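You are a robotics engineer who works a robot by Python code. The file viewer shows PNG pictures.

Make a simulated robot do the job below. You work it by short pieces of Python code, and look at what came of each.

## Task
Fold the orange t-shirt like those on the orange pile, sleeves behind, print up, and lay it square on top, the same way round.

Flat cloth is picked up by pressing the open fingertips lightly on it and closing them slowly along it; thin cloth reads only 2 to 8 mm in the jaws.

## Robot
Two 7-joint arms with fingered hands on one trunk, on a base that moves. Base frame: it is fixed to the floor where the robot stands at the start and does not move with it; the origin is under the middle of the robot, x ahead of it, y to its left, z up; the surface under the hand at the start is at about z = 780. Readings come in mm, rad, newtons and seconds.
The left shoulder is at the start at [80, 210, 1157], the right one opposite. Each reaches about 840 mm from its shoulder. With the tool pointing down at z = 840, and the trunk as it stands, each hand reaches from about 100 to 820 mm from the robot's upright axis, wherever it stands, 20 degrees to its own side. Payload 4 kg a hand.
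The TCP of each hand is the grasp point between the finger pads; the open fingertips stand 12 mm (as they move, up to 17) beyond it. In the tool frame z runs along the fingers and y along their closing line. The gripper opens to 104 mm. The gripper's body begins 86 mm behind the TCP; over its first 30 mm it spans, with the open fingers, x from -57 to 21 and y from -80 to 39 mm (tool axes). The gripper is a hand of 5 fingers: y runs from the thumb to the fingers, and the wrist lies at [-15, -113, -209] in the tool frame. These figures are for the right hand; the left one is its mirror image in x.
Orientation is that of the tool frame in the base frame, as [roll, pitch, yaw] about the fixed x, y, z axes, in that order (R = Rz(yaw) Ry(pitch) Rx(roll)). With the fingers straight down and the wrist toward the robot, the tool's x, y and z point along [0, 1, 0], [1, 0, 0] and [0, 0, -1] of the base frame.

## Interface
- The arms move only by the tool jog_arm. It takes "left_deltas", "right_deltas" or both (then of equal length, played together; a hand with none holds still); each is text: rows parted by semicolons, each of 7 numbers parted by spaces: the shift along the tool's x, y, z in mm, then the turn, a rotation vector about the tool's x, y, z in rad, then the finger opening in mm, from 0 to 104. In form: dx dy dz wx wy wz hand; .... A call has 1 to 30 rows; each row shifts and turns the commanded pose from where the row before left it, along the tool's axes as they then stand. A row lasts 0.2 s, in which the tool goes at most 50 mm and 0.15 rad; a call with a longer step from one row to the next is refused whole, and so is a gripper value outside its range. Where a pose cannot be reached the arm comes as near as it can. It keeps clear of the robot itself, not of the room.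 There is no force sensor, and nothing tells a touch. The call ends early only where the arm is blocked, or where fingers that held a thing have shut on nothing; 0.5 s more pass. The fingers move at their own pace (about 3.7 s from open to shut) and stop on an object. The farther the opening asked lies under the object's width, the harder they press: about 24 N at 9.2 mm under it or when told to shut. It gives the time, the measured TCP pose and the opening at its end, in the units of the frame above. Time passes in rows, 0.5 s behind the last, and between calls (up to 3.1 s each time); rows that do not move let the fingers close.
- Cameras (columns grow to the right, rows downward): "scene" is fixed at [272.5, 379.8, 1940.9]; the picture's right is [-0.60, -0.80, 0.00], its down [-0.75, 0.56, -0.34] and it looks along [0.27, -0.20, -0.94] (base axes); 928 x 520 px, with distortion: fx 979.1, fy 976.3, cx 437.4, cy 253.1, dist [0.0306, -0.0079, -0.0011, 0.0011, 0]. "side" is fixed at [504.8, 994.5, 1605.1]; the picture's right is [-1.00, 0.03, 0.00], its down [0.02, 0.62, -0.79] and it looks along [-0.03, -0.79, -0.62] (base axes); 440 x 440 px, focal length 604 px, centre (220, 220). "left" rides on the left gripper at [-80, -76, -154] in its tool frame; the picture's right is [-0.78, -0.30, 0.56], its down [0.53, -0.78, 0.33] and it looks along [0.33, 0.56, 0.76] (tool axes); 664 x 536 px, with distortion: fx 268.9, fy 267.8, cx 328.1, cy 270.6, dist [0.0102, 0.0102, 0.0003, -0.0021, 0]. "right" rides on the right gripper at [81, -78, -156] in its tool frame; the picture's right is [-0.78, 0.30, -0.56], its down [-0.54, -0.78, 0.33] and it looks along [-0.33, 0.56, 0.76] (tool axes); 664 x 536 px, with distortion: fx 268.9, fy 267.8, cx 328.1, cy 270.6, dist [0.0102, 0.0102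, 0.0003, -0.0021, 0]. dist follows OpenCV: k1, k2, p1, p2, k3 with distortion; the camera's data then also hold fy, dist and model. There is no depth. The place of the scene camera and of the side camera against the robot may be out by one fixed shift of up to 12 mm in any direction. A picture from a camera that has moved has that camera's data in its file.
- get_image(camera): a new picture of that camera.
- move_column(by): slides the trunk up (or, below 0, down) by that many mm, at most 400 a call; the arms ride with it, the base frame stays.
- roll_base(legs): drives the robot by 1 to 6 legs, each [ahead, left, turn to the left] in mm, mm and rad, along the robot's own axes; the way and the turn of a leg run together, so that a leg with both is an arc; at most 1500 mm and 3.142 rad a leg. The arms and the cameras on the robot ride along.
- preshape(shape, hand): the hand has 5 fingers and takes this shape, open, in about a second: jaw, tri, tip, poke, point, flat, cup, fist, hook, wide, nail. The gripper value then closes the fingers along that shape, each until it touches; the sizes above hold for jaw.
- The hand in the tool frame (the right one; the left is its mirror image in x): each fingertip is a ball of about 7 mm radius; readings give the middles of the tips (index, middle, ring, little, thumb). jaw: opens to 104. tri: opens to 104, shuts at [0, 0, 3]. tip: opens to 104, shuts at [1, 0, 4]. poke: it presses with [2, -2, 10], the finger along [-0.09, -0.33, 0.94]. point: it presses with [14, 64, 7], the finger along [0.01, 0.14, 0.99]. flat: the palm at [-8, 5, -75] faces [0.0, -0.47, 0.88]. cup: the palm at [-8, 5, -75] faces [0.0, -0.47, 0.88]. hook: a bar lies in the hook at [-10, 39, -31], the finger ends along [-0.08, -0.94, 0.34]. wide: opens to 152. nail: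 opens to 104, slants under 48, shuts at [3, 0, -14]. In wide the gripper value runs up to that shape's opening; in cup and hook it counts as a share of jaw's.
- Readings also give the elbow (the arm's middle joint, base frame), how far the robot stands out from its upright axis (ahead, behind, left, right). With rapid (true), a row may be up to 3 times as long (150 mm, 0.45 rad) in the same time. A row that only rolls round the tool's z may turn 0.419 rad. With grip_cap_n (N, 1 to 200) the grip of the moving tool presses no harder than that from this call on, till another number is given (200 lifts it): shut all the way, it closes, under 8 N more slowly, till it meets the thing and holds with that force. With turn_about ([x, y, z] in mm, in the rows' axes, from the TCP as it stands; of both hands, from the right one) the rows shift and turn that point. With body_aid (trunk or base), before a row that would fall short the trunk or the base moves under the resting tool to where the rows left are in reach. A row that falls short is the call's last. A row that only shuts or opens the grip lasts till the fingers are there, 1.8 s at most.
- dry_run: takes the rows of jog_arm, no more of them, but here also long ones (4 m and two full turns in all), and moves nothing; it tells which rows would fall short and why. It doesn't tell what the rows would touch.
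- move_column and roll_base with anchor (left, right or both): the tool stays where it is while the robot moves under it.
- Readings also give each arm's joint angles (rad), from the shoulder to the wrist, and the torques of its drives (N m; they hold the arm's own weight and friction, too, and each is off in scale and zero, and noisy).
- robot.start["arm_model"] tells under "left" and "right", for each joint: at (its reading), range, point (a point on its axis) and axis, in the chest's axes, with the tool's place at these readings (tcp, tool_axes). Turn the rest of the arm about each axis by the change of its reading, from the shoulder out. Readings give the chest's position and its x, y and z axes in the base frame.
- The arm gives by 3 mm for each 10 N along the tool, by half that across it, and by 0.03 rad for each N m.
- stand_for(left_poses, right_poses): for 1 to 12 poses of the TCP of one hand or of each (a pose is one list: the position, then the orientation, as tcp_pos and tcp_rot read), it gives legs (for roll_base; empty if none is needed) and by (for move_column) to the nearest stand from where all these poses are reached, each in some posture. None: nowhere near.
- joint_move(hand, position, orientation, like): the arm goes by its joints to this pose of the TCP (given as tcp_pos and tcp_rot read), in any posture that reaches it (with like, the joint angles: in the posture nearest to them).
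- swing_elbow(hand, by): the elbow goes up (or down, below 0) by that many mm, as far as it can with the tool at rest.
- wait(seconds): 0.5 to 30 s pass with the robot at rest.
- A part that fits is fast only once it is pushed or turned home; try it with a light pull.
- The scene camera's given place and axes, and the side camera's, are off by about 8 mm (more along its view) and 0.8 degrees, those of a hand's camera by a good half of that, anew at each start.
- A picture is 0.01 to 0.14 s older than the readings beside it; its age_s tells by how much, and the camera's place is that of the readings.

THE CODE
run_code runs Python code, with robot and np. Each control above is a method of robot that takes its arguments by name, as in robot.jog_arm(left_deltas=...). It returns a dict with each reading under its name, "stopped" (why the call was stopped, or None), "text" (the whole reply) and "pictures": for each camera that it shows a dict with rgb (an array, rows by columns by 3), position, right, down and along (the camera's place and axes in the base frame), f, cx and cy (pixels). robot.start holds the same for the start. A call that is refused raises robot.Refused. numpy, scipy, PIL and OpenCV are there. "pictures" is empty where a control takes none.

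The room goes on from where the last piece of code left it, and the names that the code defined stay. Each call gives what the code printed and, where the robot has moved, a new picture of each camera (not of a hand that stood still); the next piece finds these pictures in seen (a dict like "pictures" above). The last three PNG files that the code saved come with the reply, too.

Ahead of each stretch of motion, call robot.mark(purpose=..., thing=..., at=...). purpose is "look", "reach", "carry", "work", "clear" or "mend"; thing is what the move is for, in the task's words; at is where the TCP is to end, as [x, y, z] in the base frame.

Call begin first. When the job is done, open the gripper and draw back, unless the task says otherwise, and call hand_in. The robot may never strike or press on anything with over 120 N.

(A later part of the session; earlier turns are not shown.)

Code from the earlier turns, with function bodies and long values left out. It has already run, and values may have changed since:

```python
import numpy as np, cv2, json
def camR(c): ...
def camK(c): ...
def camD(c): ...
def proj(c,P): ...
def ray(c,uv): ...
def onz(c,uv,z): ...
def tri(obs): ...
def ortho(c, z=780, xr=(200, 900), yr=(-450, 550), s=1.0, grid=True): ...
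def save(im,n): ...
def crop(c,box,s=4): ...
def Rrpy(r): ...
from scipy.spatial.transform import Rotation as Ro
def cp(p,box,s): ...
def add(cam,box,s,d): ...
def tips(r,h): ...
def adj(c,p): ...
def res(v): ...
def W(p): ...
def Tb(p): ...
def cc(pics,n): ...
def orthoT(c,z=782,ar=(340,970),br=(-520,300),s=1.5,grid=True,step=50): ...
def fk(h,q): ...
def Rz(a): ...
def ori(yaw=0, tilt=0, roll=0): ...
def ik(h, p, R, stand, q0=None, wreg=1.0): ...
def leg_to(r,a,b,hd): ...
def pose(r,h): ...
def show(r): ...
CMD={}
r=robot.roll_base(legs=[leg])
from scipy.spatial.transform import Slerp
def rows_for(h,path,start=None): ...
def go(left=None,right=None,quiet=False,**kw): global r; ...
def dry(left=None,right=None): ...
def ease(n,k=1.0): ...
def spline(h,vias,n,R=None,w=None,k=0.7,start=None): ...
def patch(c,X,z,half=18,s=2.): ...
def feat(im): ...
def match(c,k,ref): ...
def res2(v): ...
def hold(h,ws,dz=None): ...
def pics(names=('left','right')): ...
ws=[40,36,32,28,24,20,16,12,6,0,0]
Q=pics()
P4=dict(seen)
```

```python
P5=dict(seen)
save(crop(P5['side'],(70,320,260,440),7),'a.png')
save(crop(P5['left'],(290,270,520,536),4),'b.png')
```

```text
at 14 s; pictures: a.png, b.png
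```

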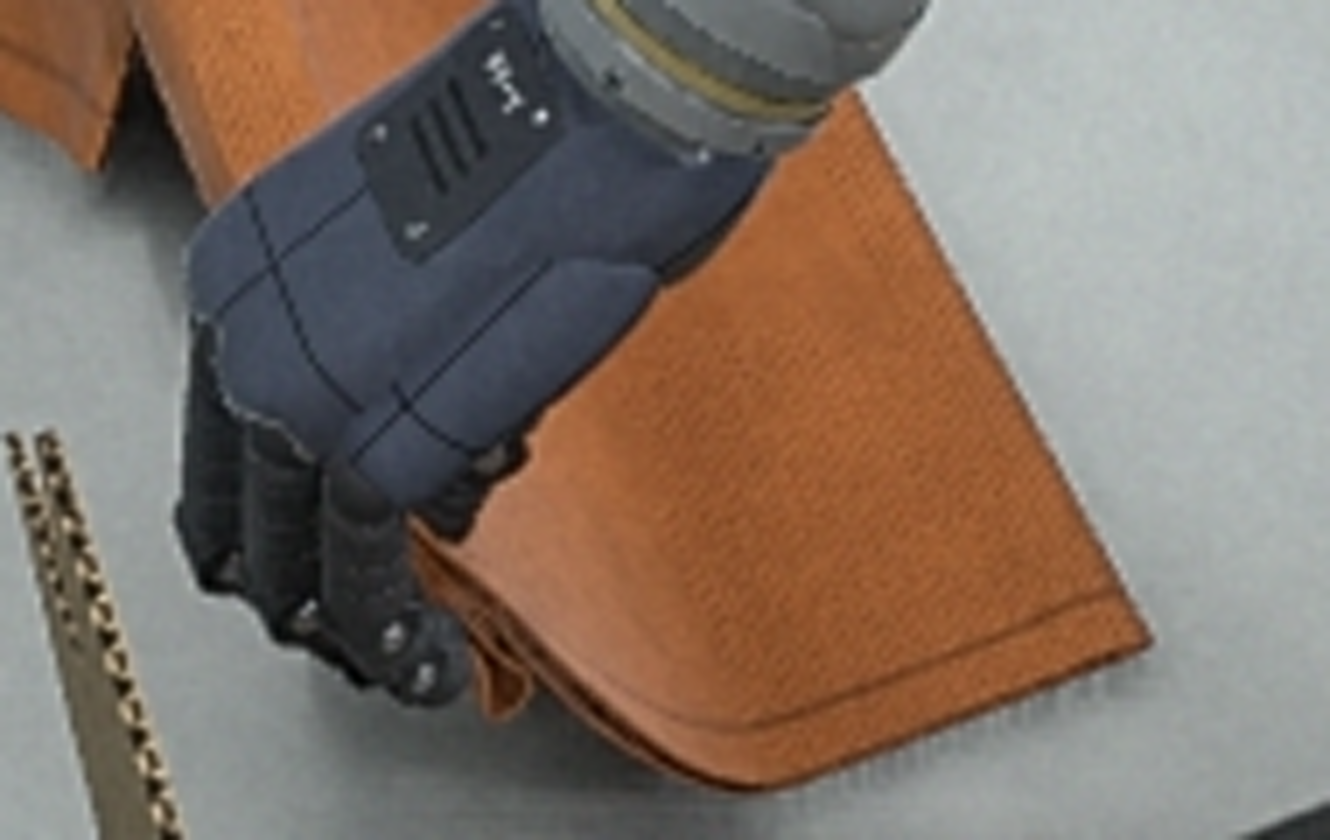

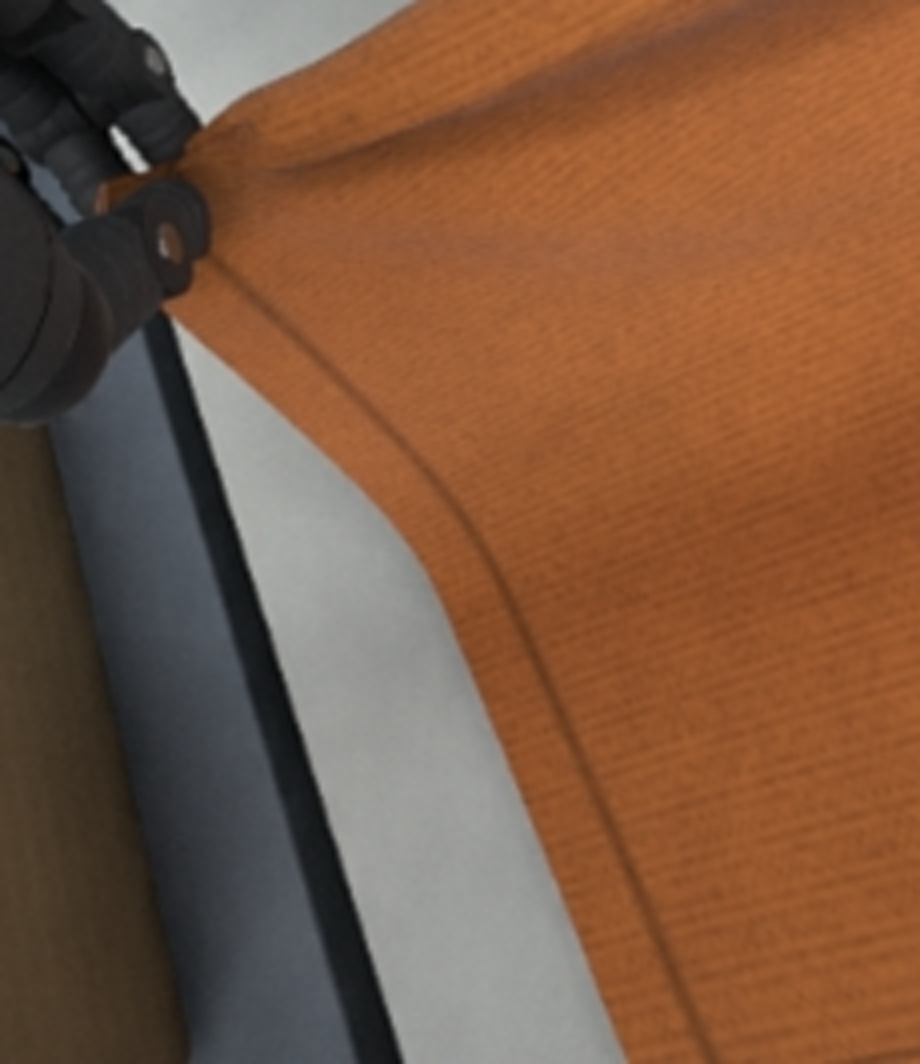

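```python
pl=spline('left',[(750,212,1020),(790,210,1108)],12);pr=spline('right',[(750,-129,1020),(790,-132,1108)],12)
dry(pl,pr)
robot.mark(purpose='work',thing='lift the orange t-shirt by its fold line to turn it over',at=W((790,210,1108)).tolist())
go(pl,pr)
```

```text
every row is in reach
left fingertips at the last pose, as now bent (base frame): [[671.0, 483.0, 1105.0], [663.0, 498.0, 1106.0], [653.0, 512.0, 1109.0], [649.0, 527.0, 1121.0], [655.0, 481.0, 1109.0]]
right fingertips at the last pose, as now bent (base frame): [[790.0, 179.0, 1105.0], [797.0, 160.0, 1105.0], [797.0, 142.0, 1109.0], [805.0, 128.0, 1121.0], [779.0, 167.0, 1108.0]]
t 17.2 stopped None base [74.4 42. ] -0.1 chest z 1157.3
left [ 789.   208.6 1109.4] w 8.9  err [-1.  -1.4  1.4] [-0.1 -0.  -0.1] elbow [ 433.  359. 1195.]
   q [0.309, 1.724, -1.122, 0.766, 1.08, -1.395, 0.412] tau [0.56, 12.19, 4.14, 1.14, -0.51, 0.76, 0.02]
   tips [[-5.7, 13.2, 4.2], [11.0, 10.9, 3.2], [27.4, 7.8, 0.5], [42.7, 9.0, -11.9], [-1.6, -3.2, 0.2]] z [1105.2 1106.2 1108.8 1121.2 1109.2]
right [ 788.3 -133.3 1109.7] w 4.6  err [-1.7 -1.3  1.7] [ 0.  -0.   0.2] elbow [ 434.  -59. 1157.]
   q [-0.328, 1.618, 0.808, 0.771, -0.815, -1.485, -0.262] tau [0.35, 15.87, -2.81, 3.35, 0.29, 0.67, 0.14]
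   tips [[8.9, 12.1, 3.6], [-11.9, 12.5, 3.7], [-28.8, 4.7, 0.0], [-43.0, 6.9, -11.5], [2.4, -2.9, 1.5]] z [1106.1 1106.  1109.7 1121.2 1108.2]
at 18 s; pictures: scene, right, left, side
```

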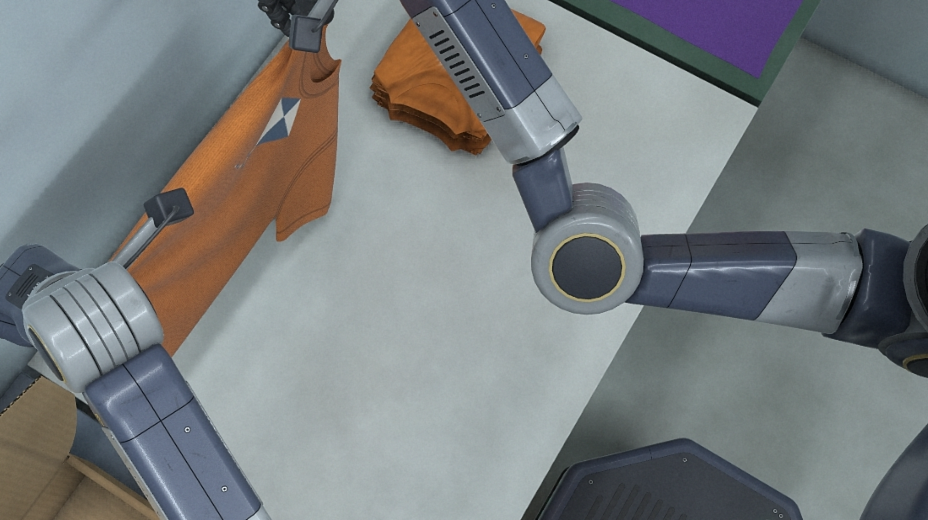

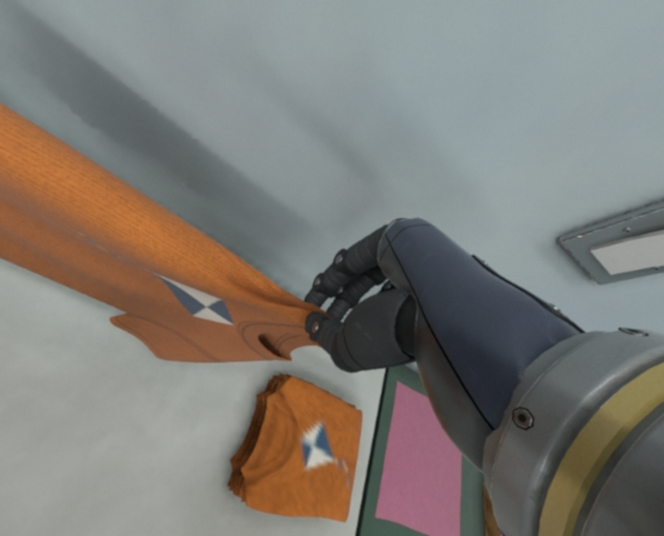

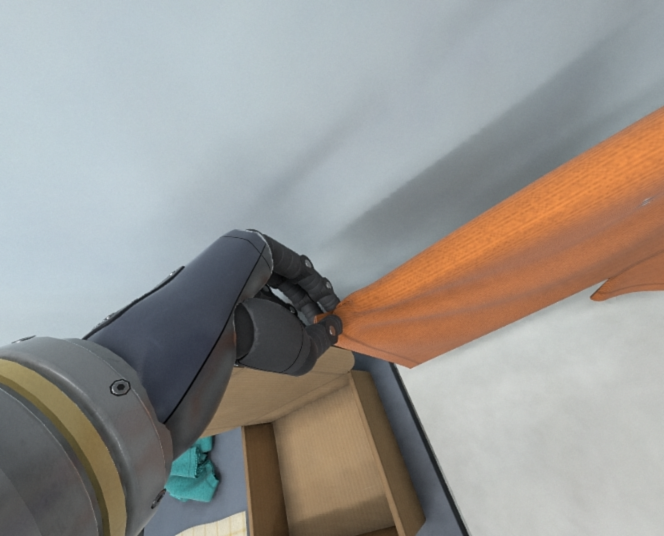

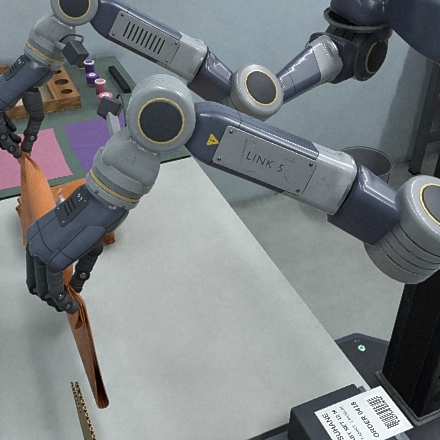

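```python
P6=dict(seen)
save(np.hstack([crop(P6['scene'],(230,120,380,270),5),crop(P6['right'],(90,260,240,410),5)]),'a.png')
save(np.hstack([crop(P6['left'],(540,220,664,340),6),crop(P6['side'],(30,270,154,390),6)]),'b.png')
for nm,o in dict(low=[('scene',(278,241)),('right',(110,320)),('left',(591,298))],tip=[('scene',(327,212)),('right',(159,359))],hem=[('left',(411,367)),('side',(105,408))]).items():
    p,e=tri([(cc(P6,c),uv) for c,uv in o]);print(nm,Tb(p).round(1),e)
```

```text
low [770.2   7.  850.6] [0.7, 1.8, 1.5]
tip [754.5 -65.1 811.1] [0.4, 0.4]
hem [778.  224.4 891.1] [1.3, 1.3]
at 18 s; pictures: a.png, b.png
```

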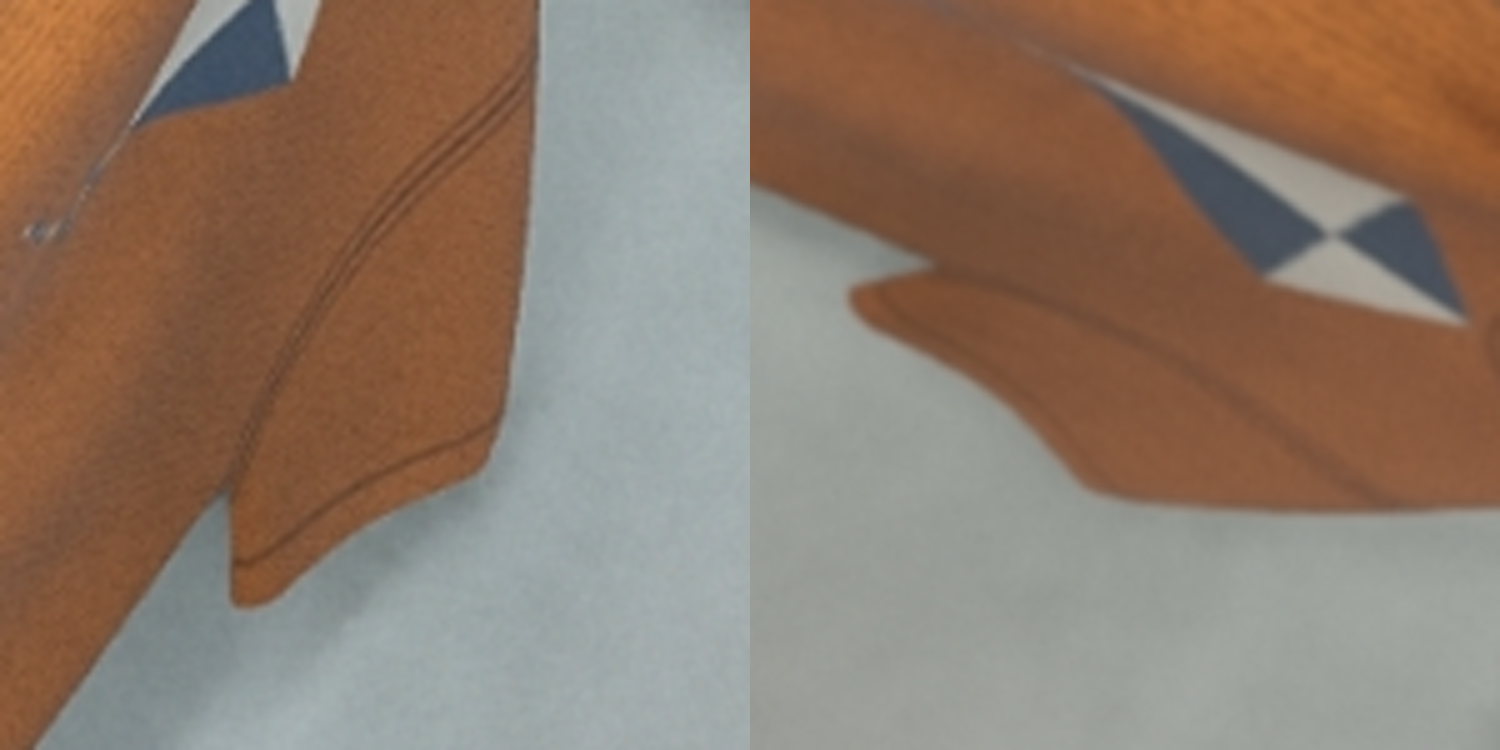

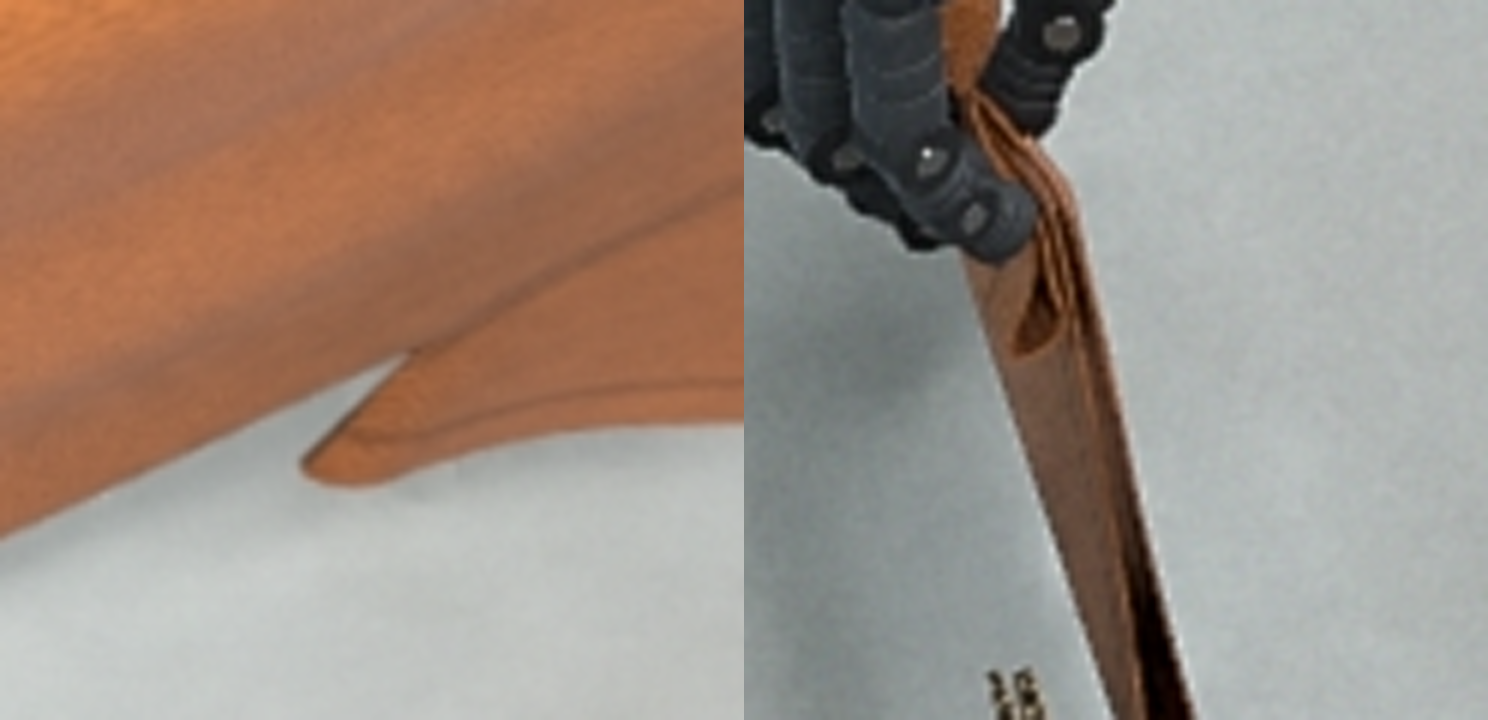

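```python
def lay(h,b): return spline(h,[(783,b,1082),(720,b,1046),(600,b,940),(505,b,850)],20,ori(0,12),k=0.5)
pl=lay('left',210);pr=lay('right',-132)
dry(pl+[((450,210,803),ori(0,15),0)],pr+[((450,-132,803),ori(0,15),0)])
robot.mark(purpose='work',thing='lay the orange t-shirt print-down with its first side folded behind',at=W((455,210,803)).tolist())
go(pl,pr)
```

```text
every row is in reach
left fingertips at the last pose, as now bent (base frame): [[355.0, 359.0, 804.0], [347.0, 374.0, 804.0], [337.0, 387.0, 806.0], [330.0, 401.0, 818.0], [339.0, 356.0, 803.0]]
right fingertips at the last pose, as now bent (base frame): [[475.0, 54.0, 803.0], [483.0, 34.0, 803.0], [481.0, 17.0, 805.0], [486.0, 2.0, 817.0], [463.0, 42.0, 802.0]]
t 22.5 stopped None base [74.4 42. ] -0.1 chest z 1157.3
left [503.3 208.9 851.4] w 6.2  err [-1.7 -1.1  1.4] [-0.2  0.2  0.2] elbow [228. 496. 999.]
   q [1.213, 0.988, -1.972, 2.22, 0.099, -1.278, 1.199] tau [-0.67, 5.47, 4.51, 2.63, -0.96, 0.25, -0.02]
   tips [[-7.6, 14.1, 4.4], [10.6, 11.6, 4.0], [27.8, 6.1, -0.5], [43.6, 8.5, -11.9], [-2.4, -1.9, -0.1]] z [850.  849.8 853.1 864.7 851.1]
right [ 504.  -133.3  851.4] w 4.6  err [-1.  -1.3  1.4] [-0.1  0.1  0. ] elbow [109. -28. 896.]
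   q [-1.752, 0.487, 1.925, 2.22, -0.155, -1.201, -0.424] tau [0.61, 2.01, -2.47, 5.18, 0.33, 0.66, 0.17]
   tips [[8.9, 12.1, 3.6], [-11.9, 12.5, 3.7], [-28.8, 4.7, 0.0], [-43.0, 6.9, -11.5], [2.4, -2.9, 1.5]] z [850.4 850.4 852.4 864.2 849.3]
at 23 s; pictures: scene, right, left, side
```

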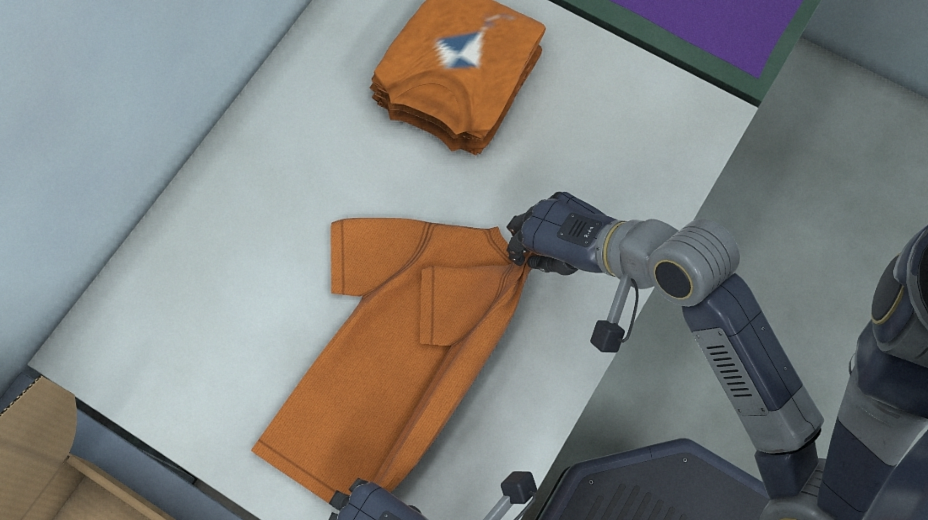

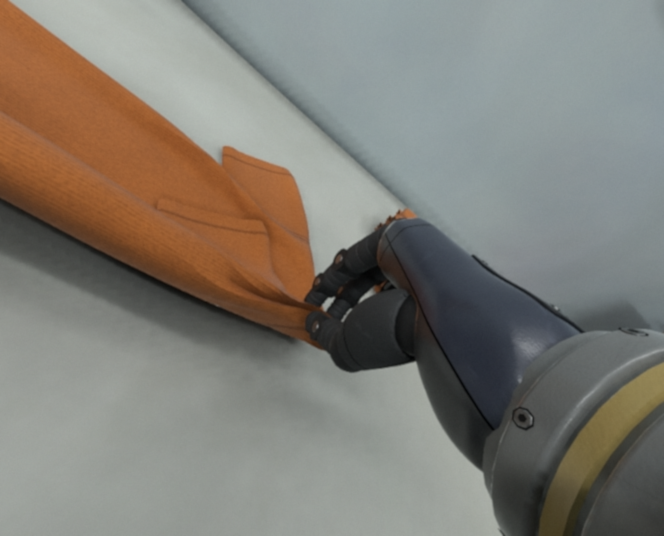

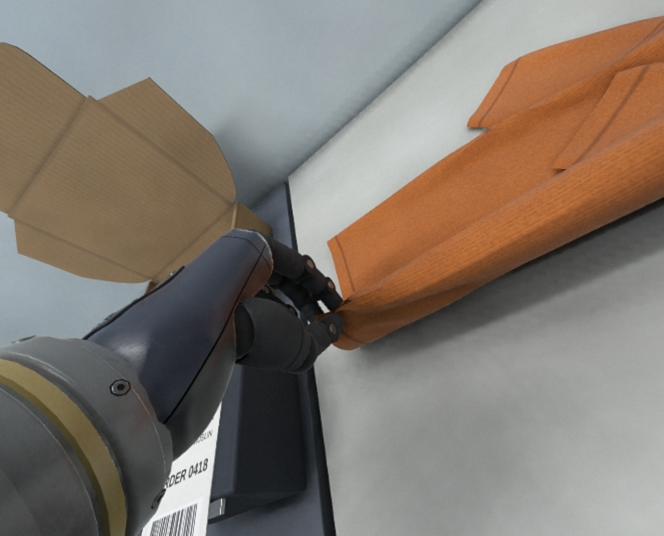

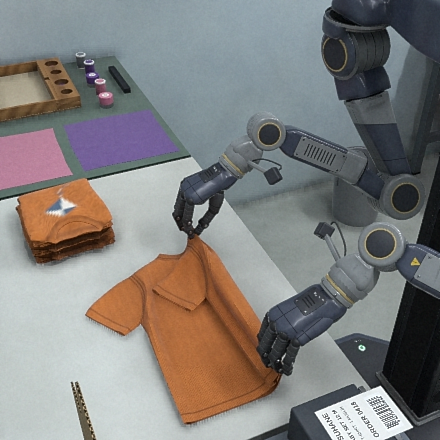

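```python
P7=dict(seen)
save(orthoT(cc(P7,'scene'),ar=(400,830),br=(-220,280),s=2.2),'a.png')
save(crop(P7['side'],(70,210,310,440),5),'b.png')
```

```text
at 23 s; pictures: a.png, b.png
```

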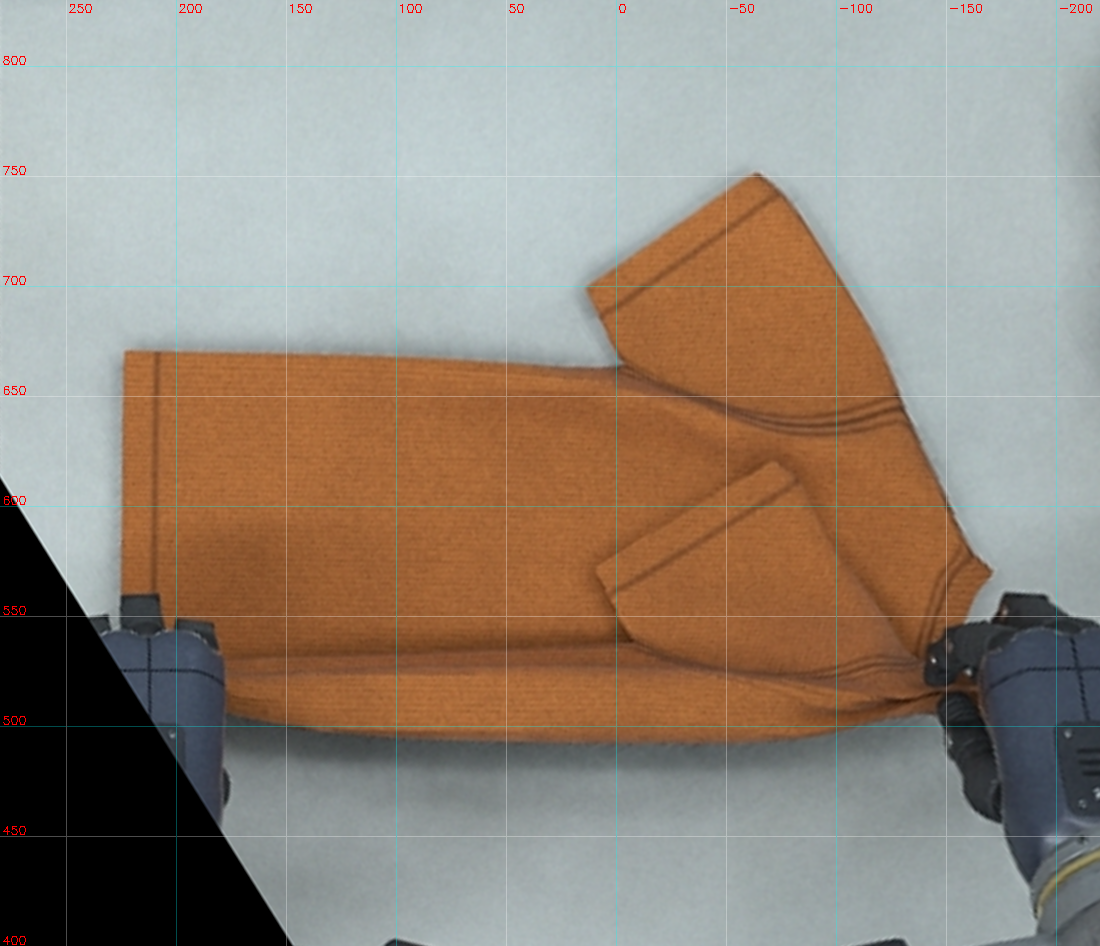

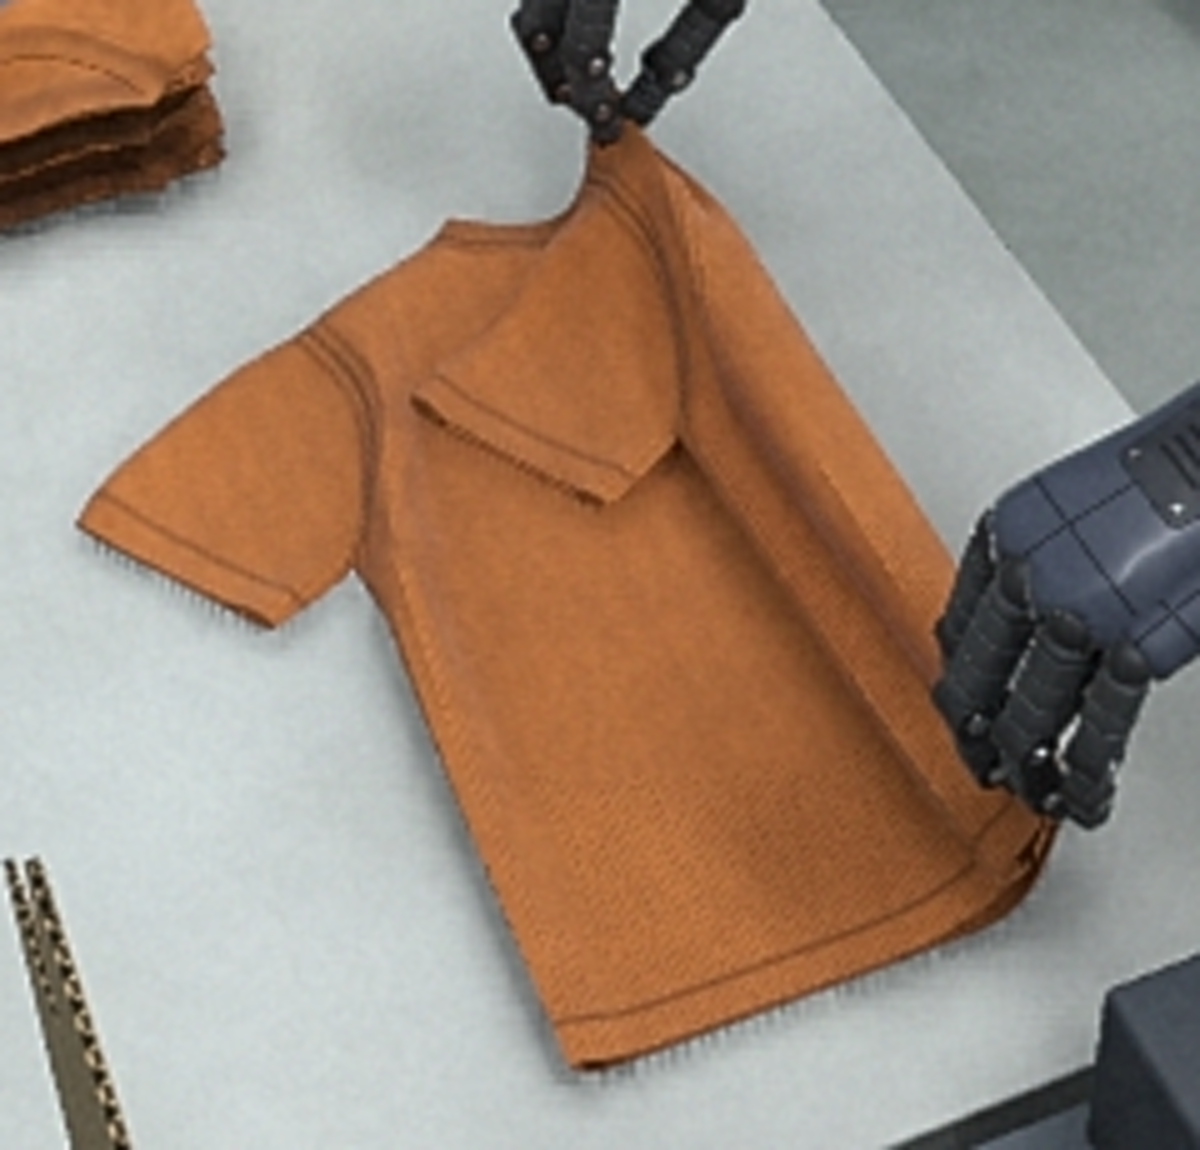

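```python
pl=spline('left',[(468,210,820),(432,210,802)],7,ori(0,15));pr=spline('right',[(468,-133,820),(428,-133,802)],7,ori(0,15))
dry(pl,pr)
go(pl,pr)
Q=pics(('scene','side'))
save(orthoT(cc(Q,'scene'),ar=(380,810),br=(-220,280),s=2.2),'a.png')
save(crop(Q['side'],(90,210,330,440),5),'b.png')
```

```text
every row is in reach
left fingertips at the last pose, as now bent (base frame): [[340.0, 351.0, 803.0], [331.0, 367.0, 802.0], [319.0, 380.0, 805.0], [312.0, 394.0, 817.0], [323.0, 349.0, 803.0]]
right fingertips at the last pose, as now bent (base frame): [[455.0, 45.0, 802.0], [463.0, 25.0, 802.0], [461.0, 8.0, 804.0], [466.0, -7.0, 816.0], [443.0, 33.0, 801.0]]
t 26.0 stopped None base [74.4 42. ] -0.1 chest z 1156.8
left [431.  208.9 804.1] w 6.2  err [-1.  -1.1  2.1] [0.2 0.  0.1] elbow [168. 505. 996.]
   q [1.477, 0.951, -2.517, 2.283, -0.408, -1.213, 1.436] tau [-0.07, 3.77, 2.83, 3.8, -1.16, -0.02, 0.04]
   tips [[-7.6, 14.1, 4.4], [10.6, 11.6, 4.0], [27.8, 6.1, -0.5], [43.6, 8.5, -11.9], [-2.4, -1.9, -0.1]] z [803.5 803.3 806.2 817.9 803.7]
right [ 426.1 -134.2  802.8] w 4.3  err [-1.9 -1.2  0.8] [ 0.   0.1 -0.1] elbow [ 144.  114. 1057.]
   q [-1.569, 1.175, 2.553, 2.292, 0.412, -1.018, -1.567] tau [0.84, 6.15, -2.97, 5.15, 0.89, -0.15, 0.23]
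   tips [[8.9, 12.1, 3.6], [-11.9, 12.5, 3.7], [-28.8, 4.7, 0.0], [-43.0, 6.9, -11.5], [2.4, -2.9, 1.5]] z [802.4 802.4 804.  815.7 800.6]
at 26 s; pictures: scene, right, left, side, a.png, b.png
```

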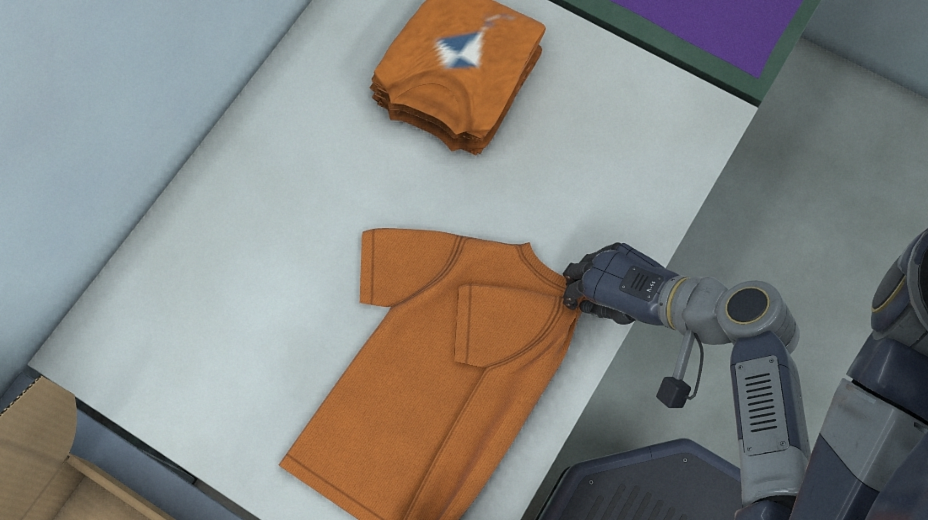

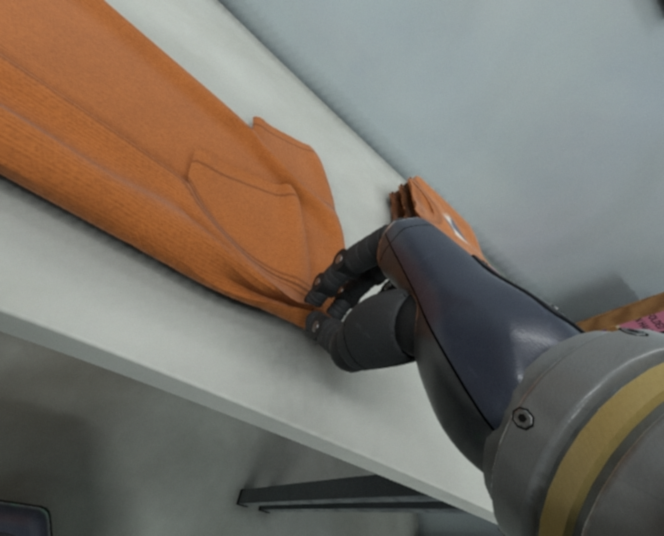

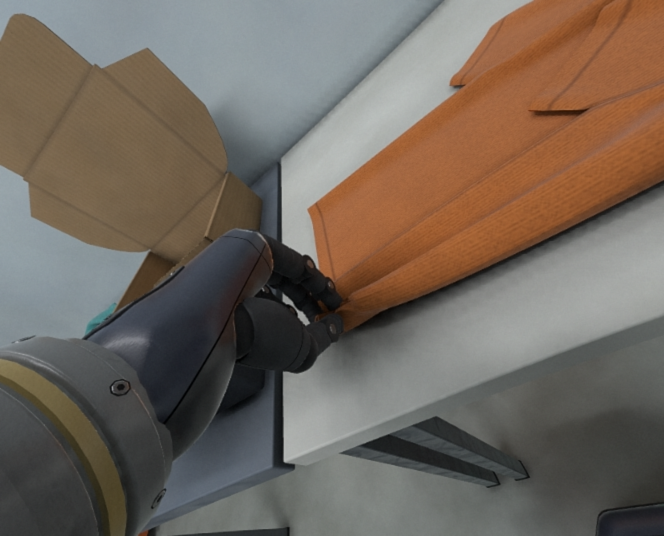

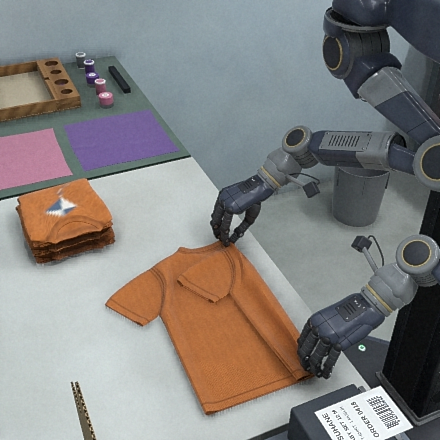

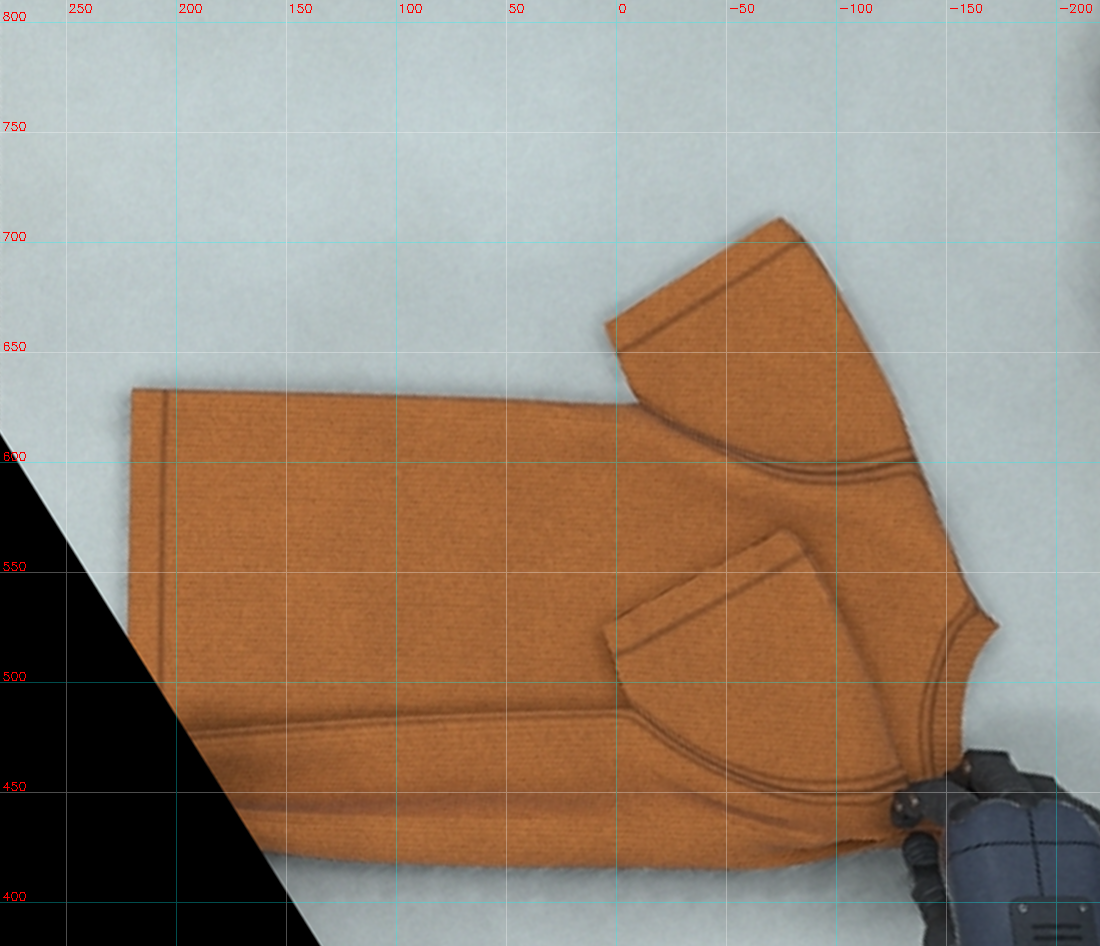

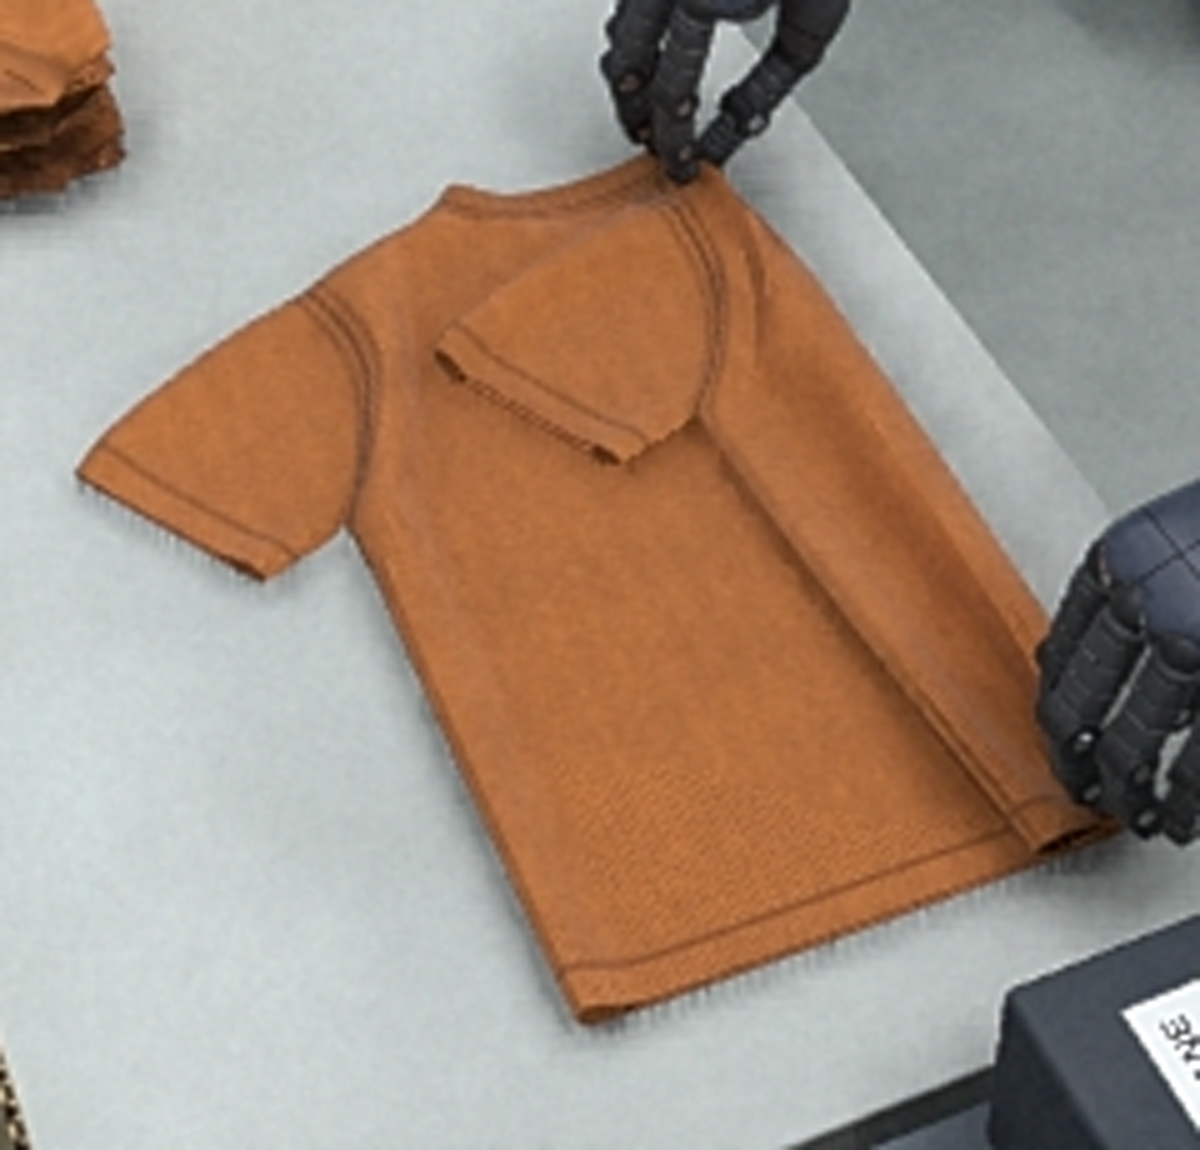

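```python
def rel(h,steps,R=None):
    p,R0_,_=CMD[h];out=[];n=len(steps)
    sl=Slerp([0,1],Ro.from_matrix([R0_,R0_ if R is None else R]))
    return [(p+np.array(s[:3],float),sl((i+1)/n).as_matrix(),float(s[3])) for i,s in enumerate(steps)]
steps=[(-1,0,0,12),(-3,0,0,18),(-6,0,1,24),(-8,0,4,30),(-9,0,12,34),(-8,0,28,36)]
pl=rel('left',steps);pr=rel('right',steps)
pl+=spline('left',[(450,214,870),(520,212,885)],5,ori(0,6),36,start=pl[-1],k=0.4)
pr+=spline('right',[(450,-125,870),(540,-105,885)],5,ori(0,6),36,start=pr[-1],k=0.4)
dry(pl,pr)
robot.mark(purpose='clear',thing='orange t-shirt, first side fold',at=W((520,212,885)).tolist())
go(pl,pr)
Q=pics(('scene','side'))
save(orthoT(cc(Q,'scene'),ar=(380,810),br=(-220,280),s=2.2),'a.png')
save(crop(Q['side'],(90,210,330,440),5),'b.png')
```

```text
every row is in reach
left fingertips at the last pose, as now bent (base frame): [[421.0, 385.0, 884.0], [411.0, 401.0, 883.0], [401.0, 414.0, 887.0], [395.0, 429.0, 899.0], [404.0, 383.0, 886.0]]
right fingertips at the last pose, as now bent (base frame): [[548.0, 112.0, 883.0], [556.0, 92.0, 883.0], [555.0, 75.0, 886.0], [561.0, 61.0, 898.0], [537.0, 100.0, 884.0]]
t 29.3 stopped None base [74.4 42. ] -0.1 chest z 1157.1
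left [519.4 210.3 885.7] w 34.6  err [-0.6 -1.7  0.7] [ 0.2 -0.2  0. ] elbow [ 261.  486. 1003.]
   q [1.072, 1.025, -1.665, 2.185, 0.407, -1.431, 1.045] tau [-0.37, 5.51, 4.68, 2.1, -0.92, 0.48, 0.01]
   tips [[-6.1, 25.2, 3.9], [10.9, 24.9, 4.6], [26.7, 24.9, -0.3], [42.8, 27.7, -12.3], [-0.6, -26.3, 3.0]] z [884.5 883.9 888.8 901.1 879.9]
right [ 540.2 -106.6  886.2] w 35.8  err [ 0.2 -1.6  1.2] [-0.3  0.  -0.2] elbow [ 233.  121. 1132.]
   q [-1.244, 1.471, 1.841, 2.1, -0.653, -0.979, -1.164] tau [0.45, 8.23, -4.52, 1.41, 0.84, 0.17, 0.17]
   tips [[6.2, 25.2, 4.5], [-11.1, 24.9, 4.1], [-27.0, 25.9, -0.3], [-43.0, 27.6, -12.0], [-0.3, -25.2, 3.2]] z [884.3 884.8 889.3 901.2 880.4]
at 29 s; pictures: scene, right, left, side, a.png, b.png
```

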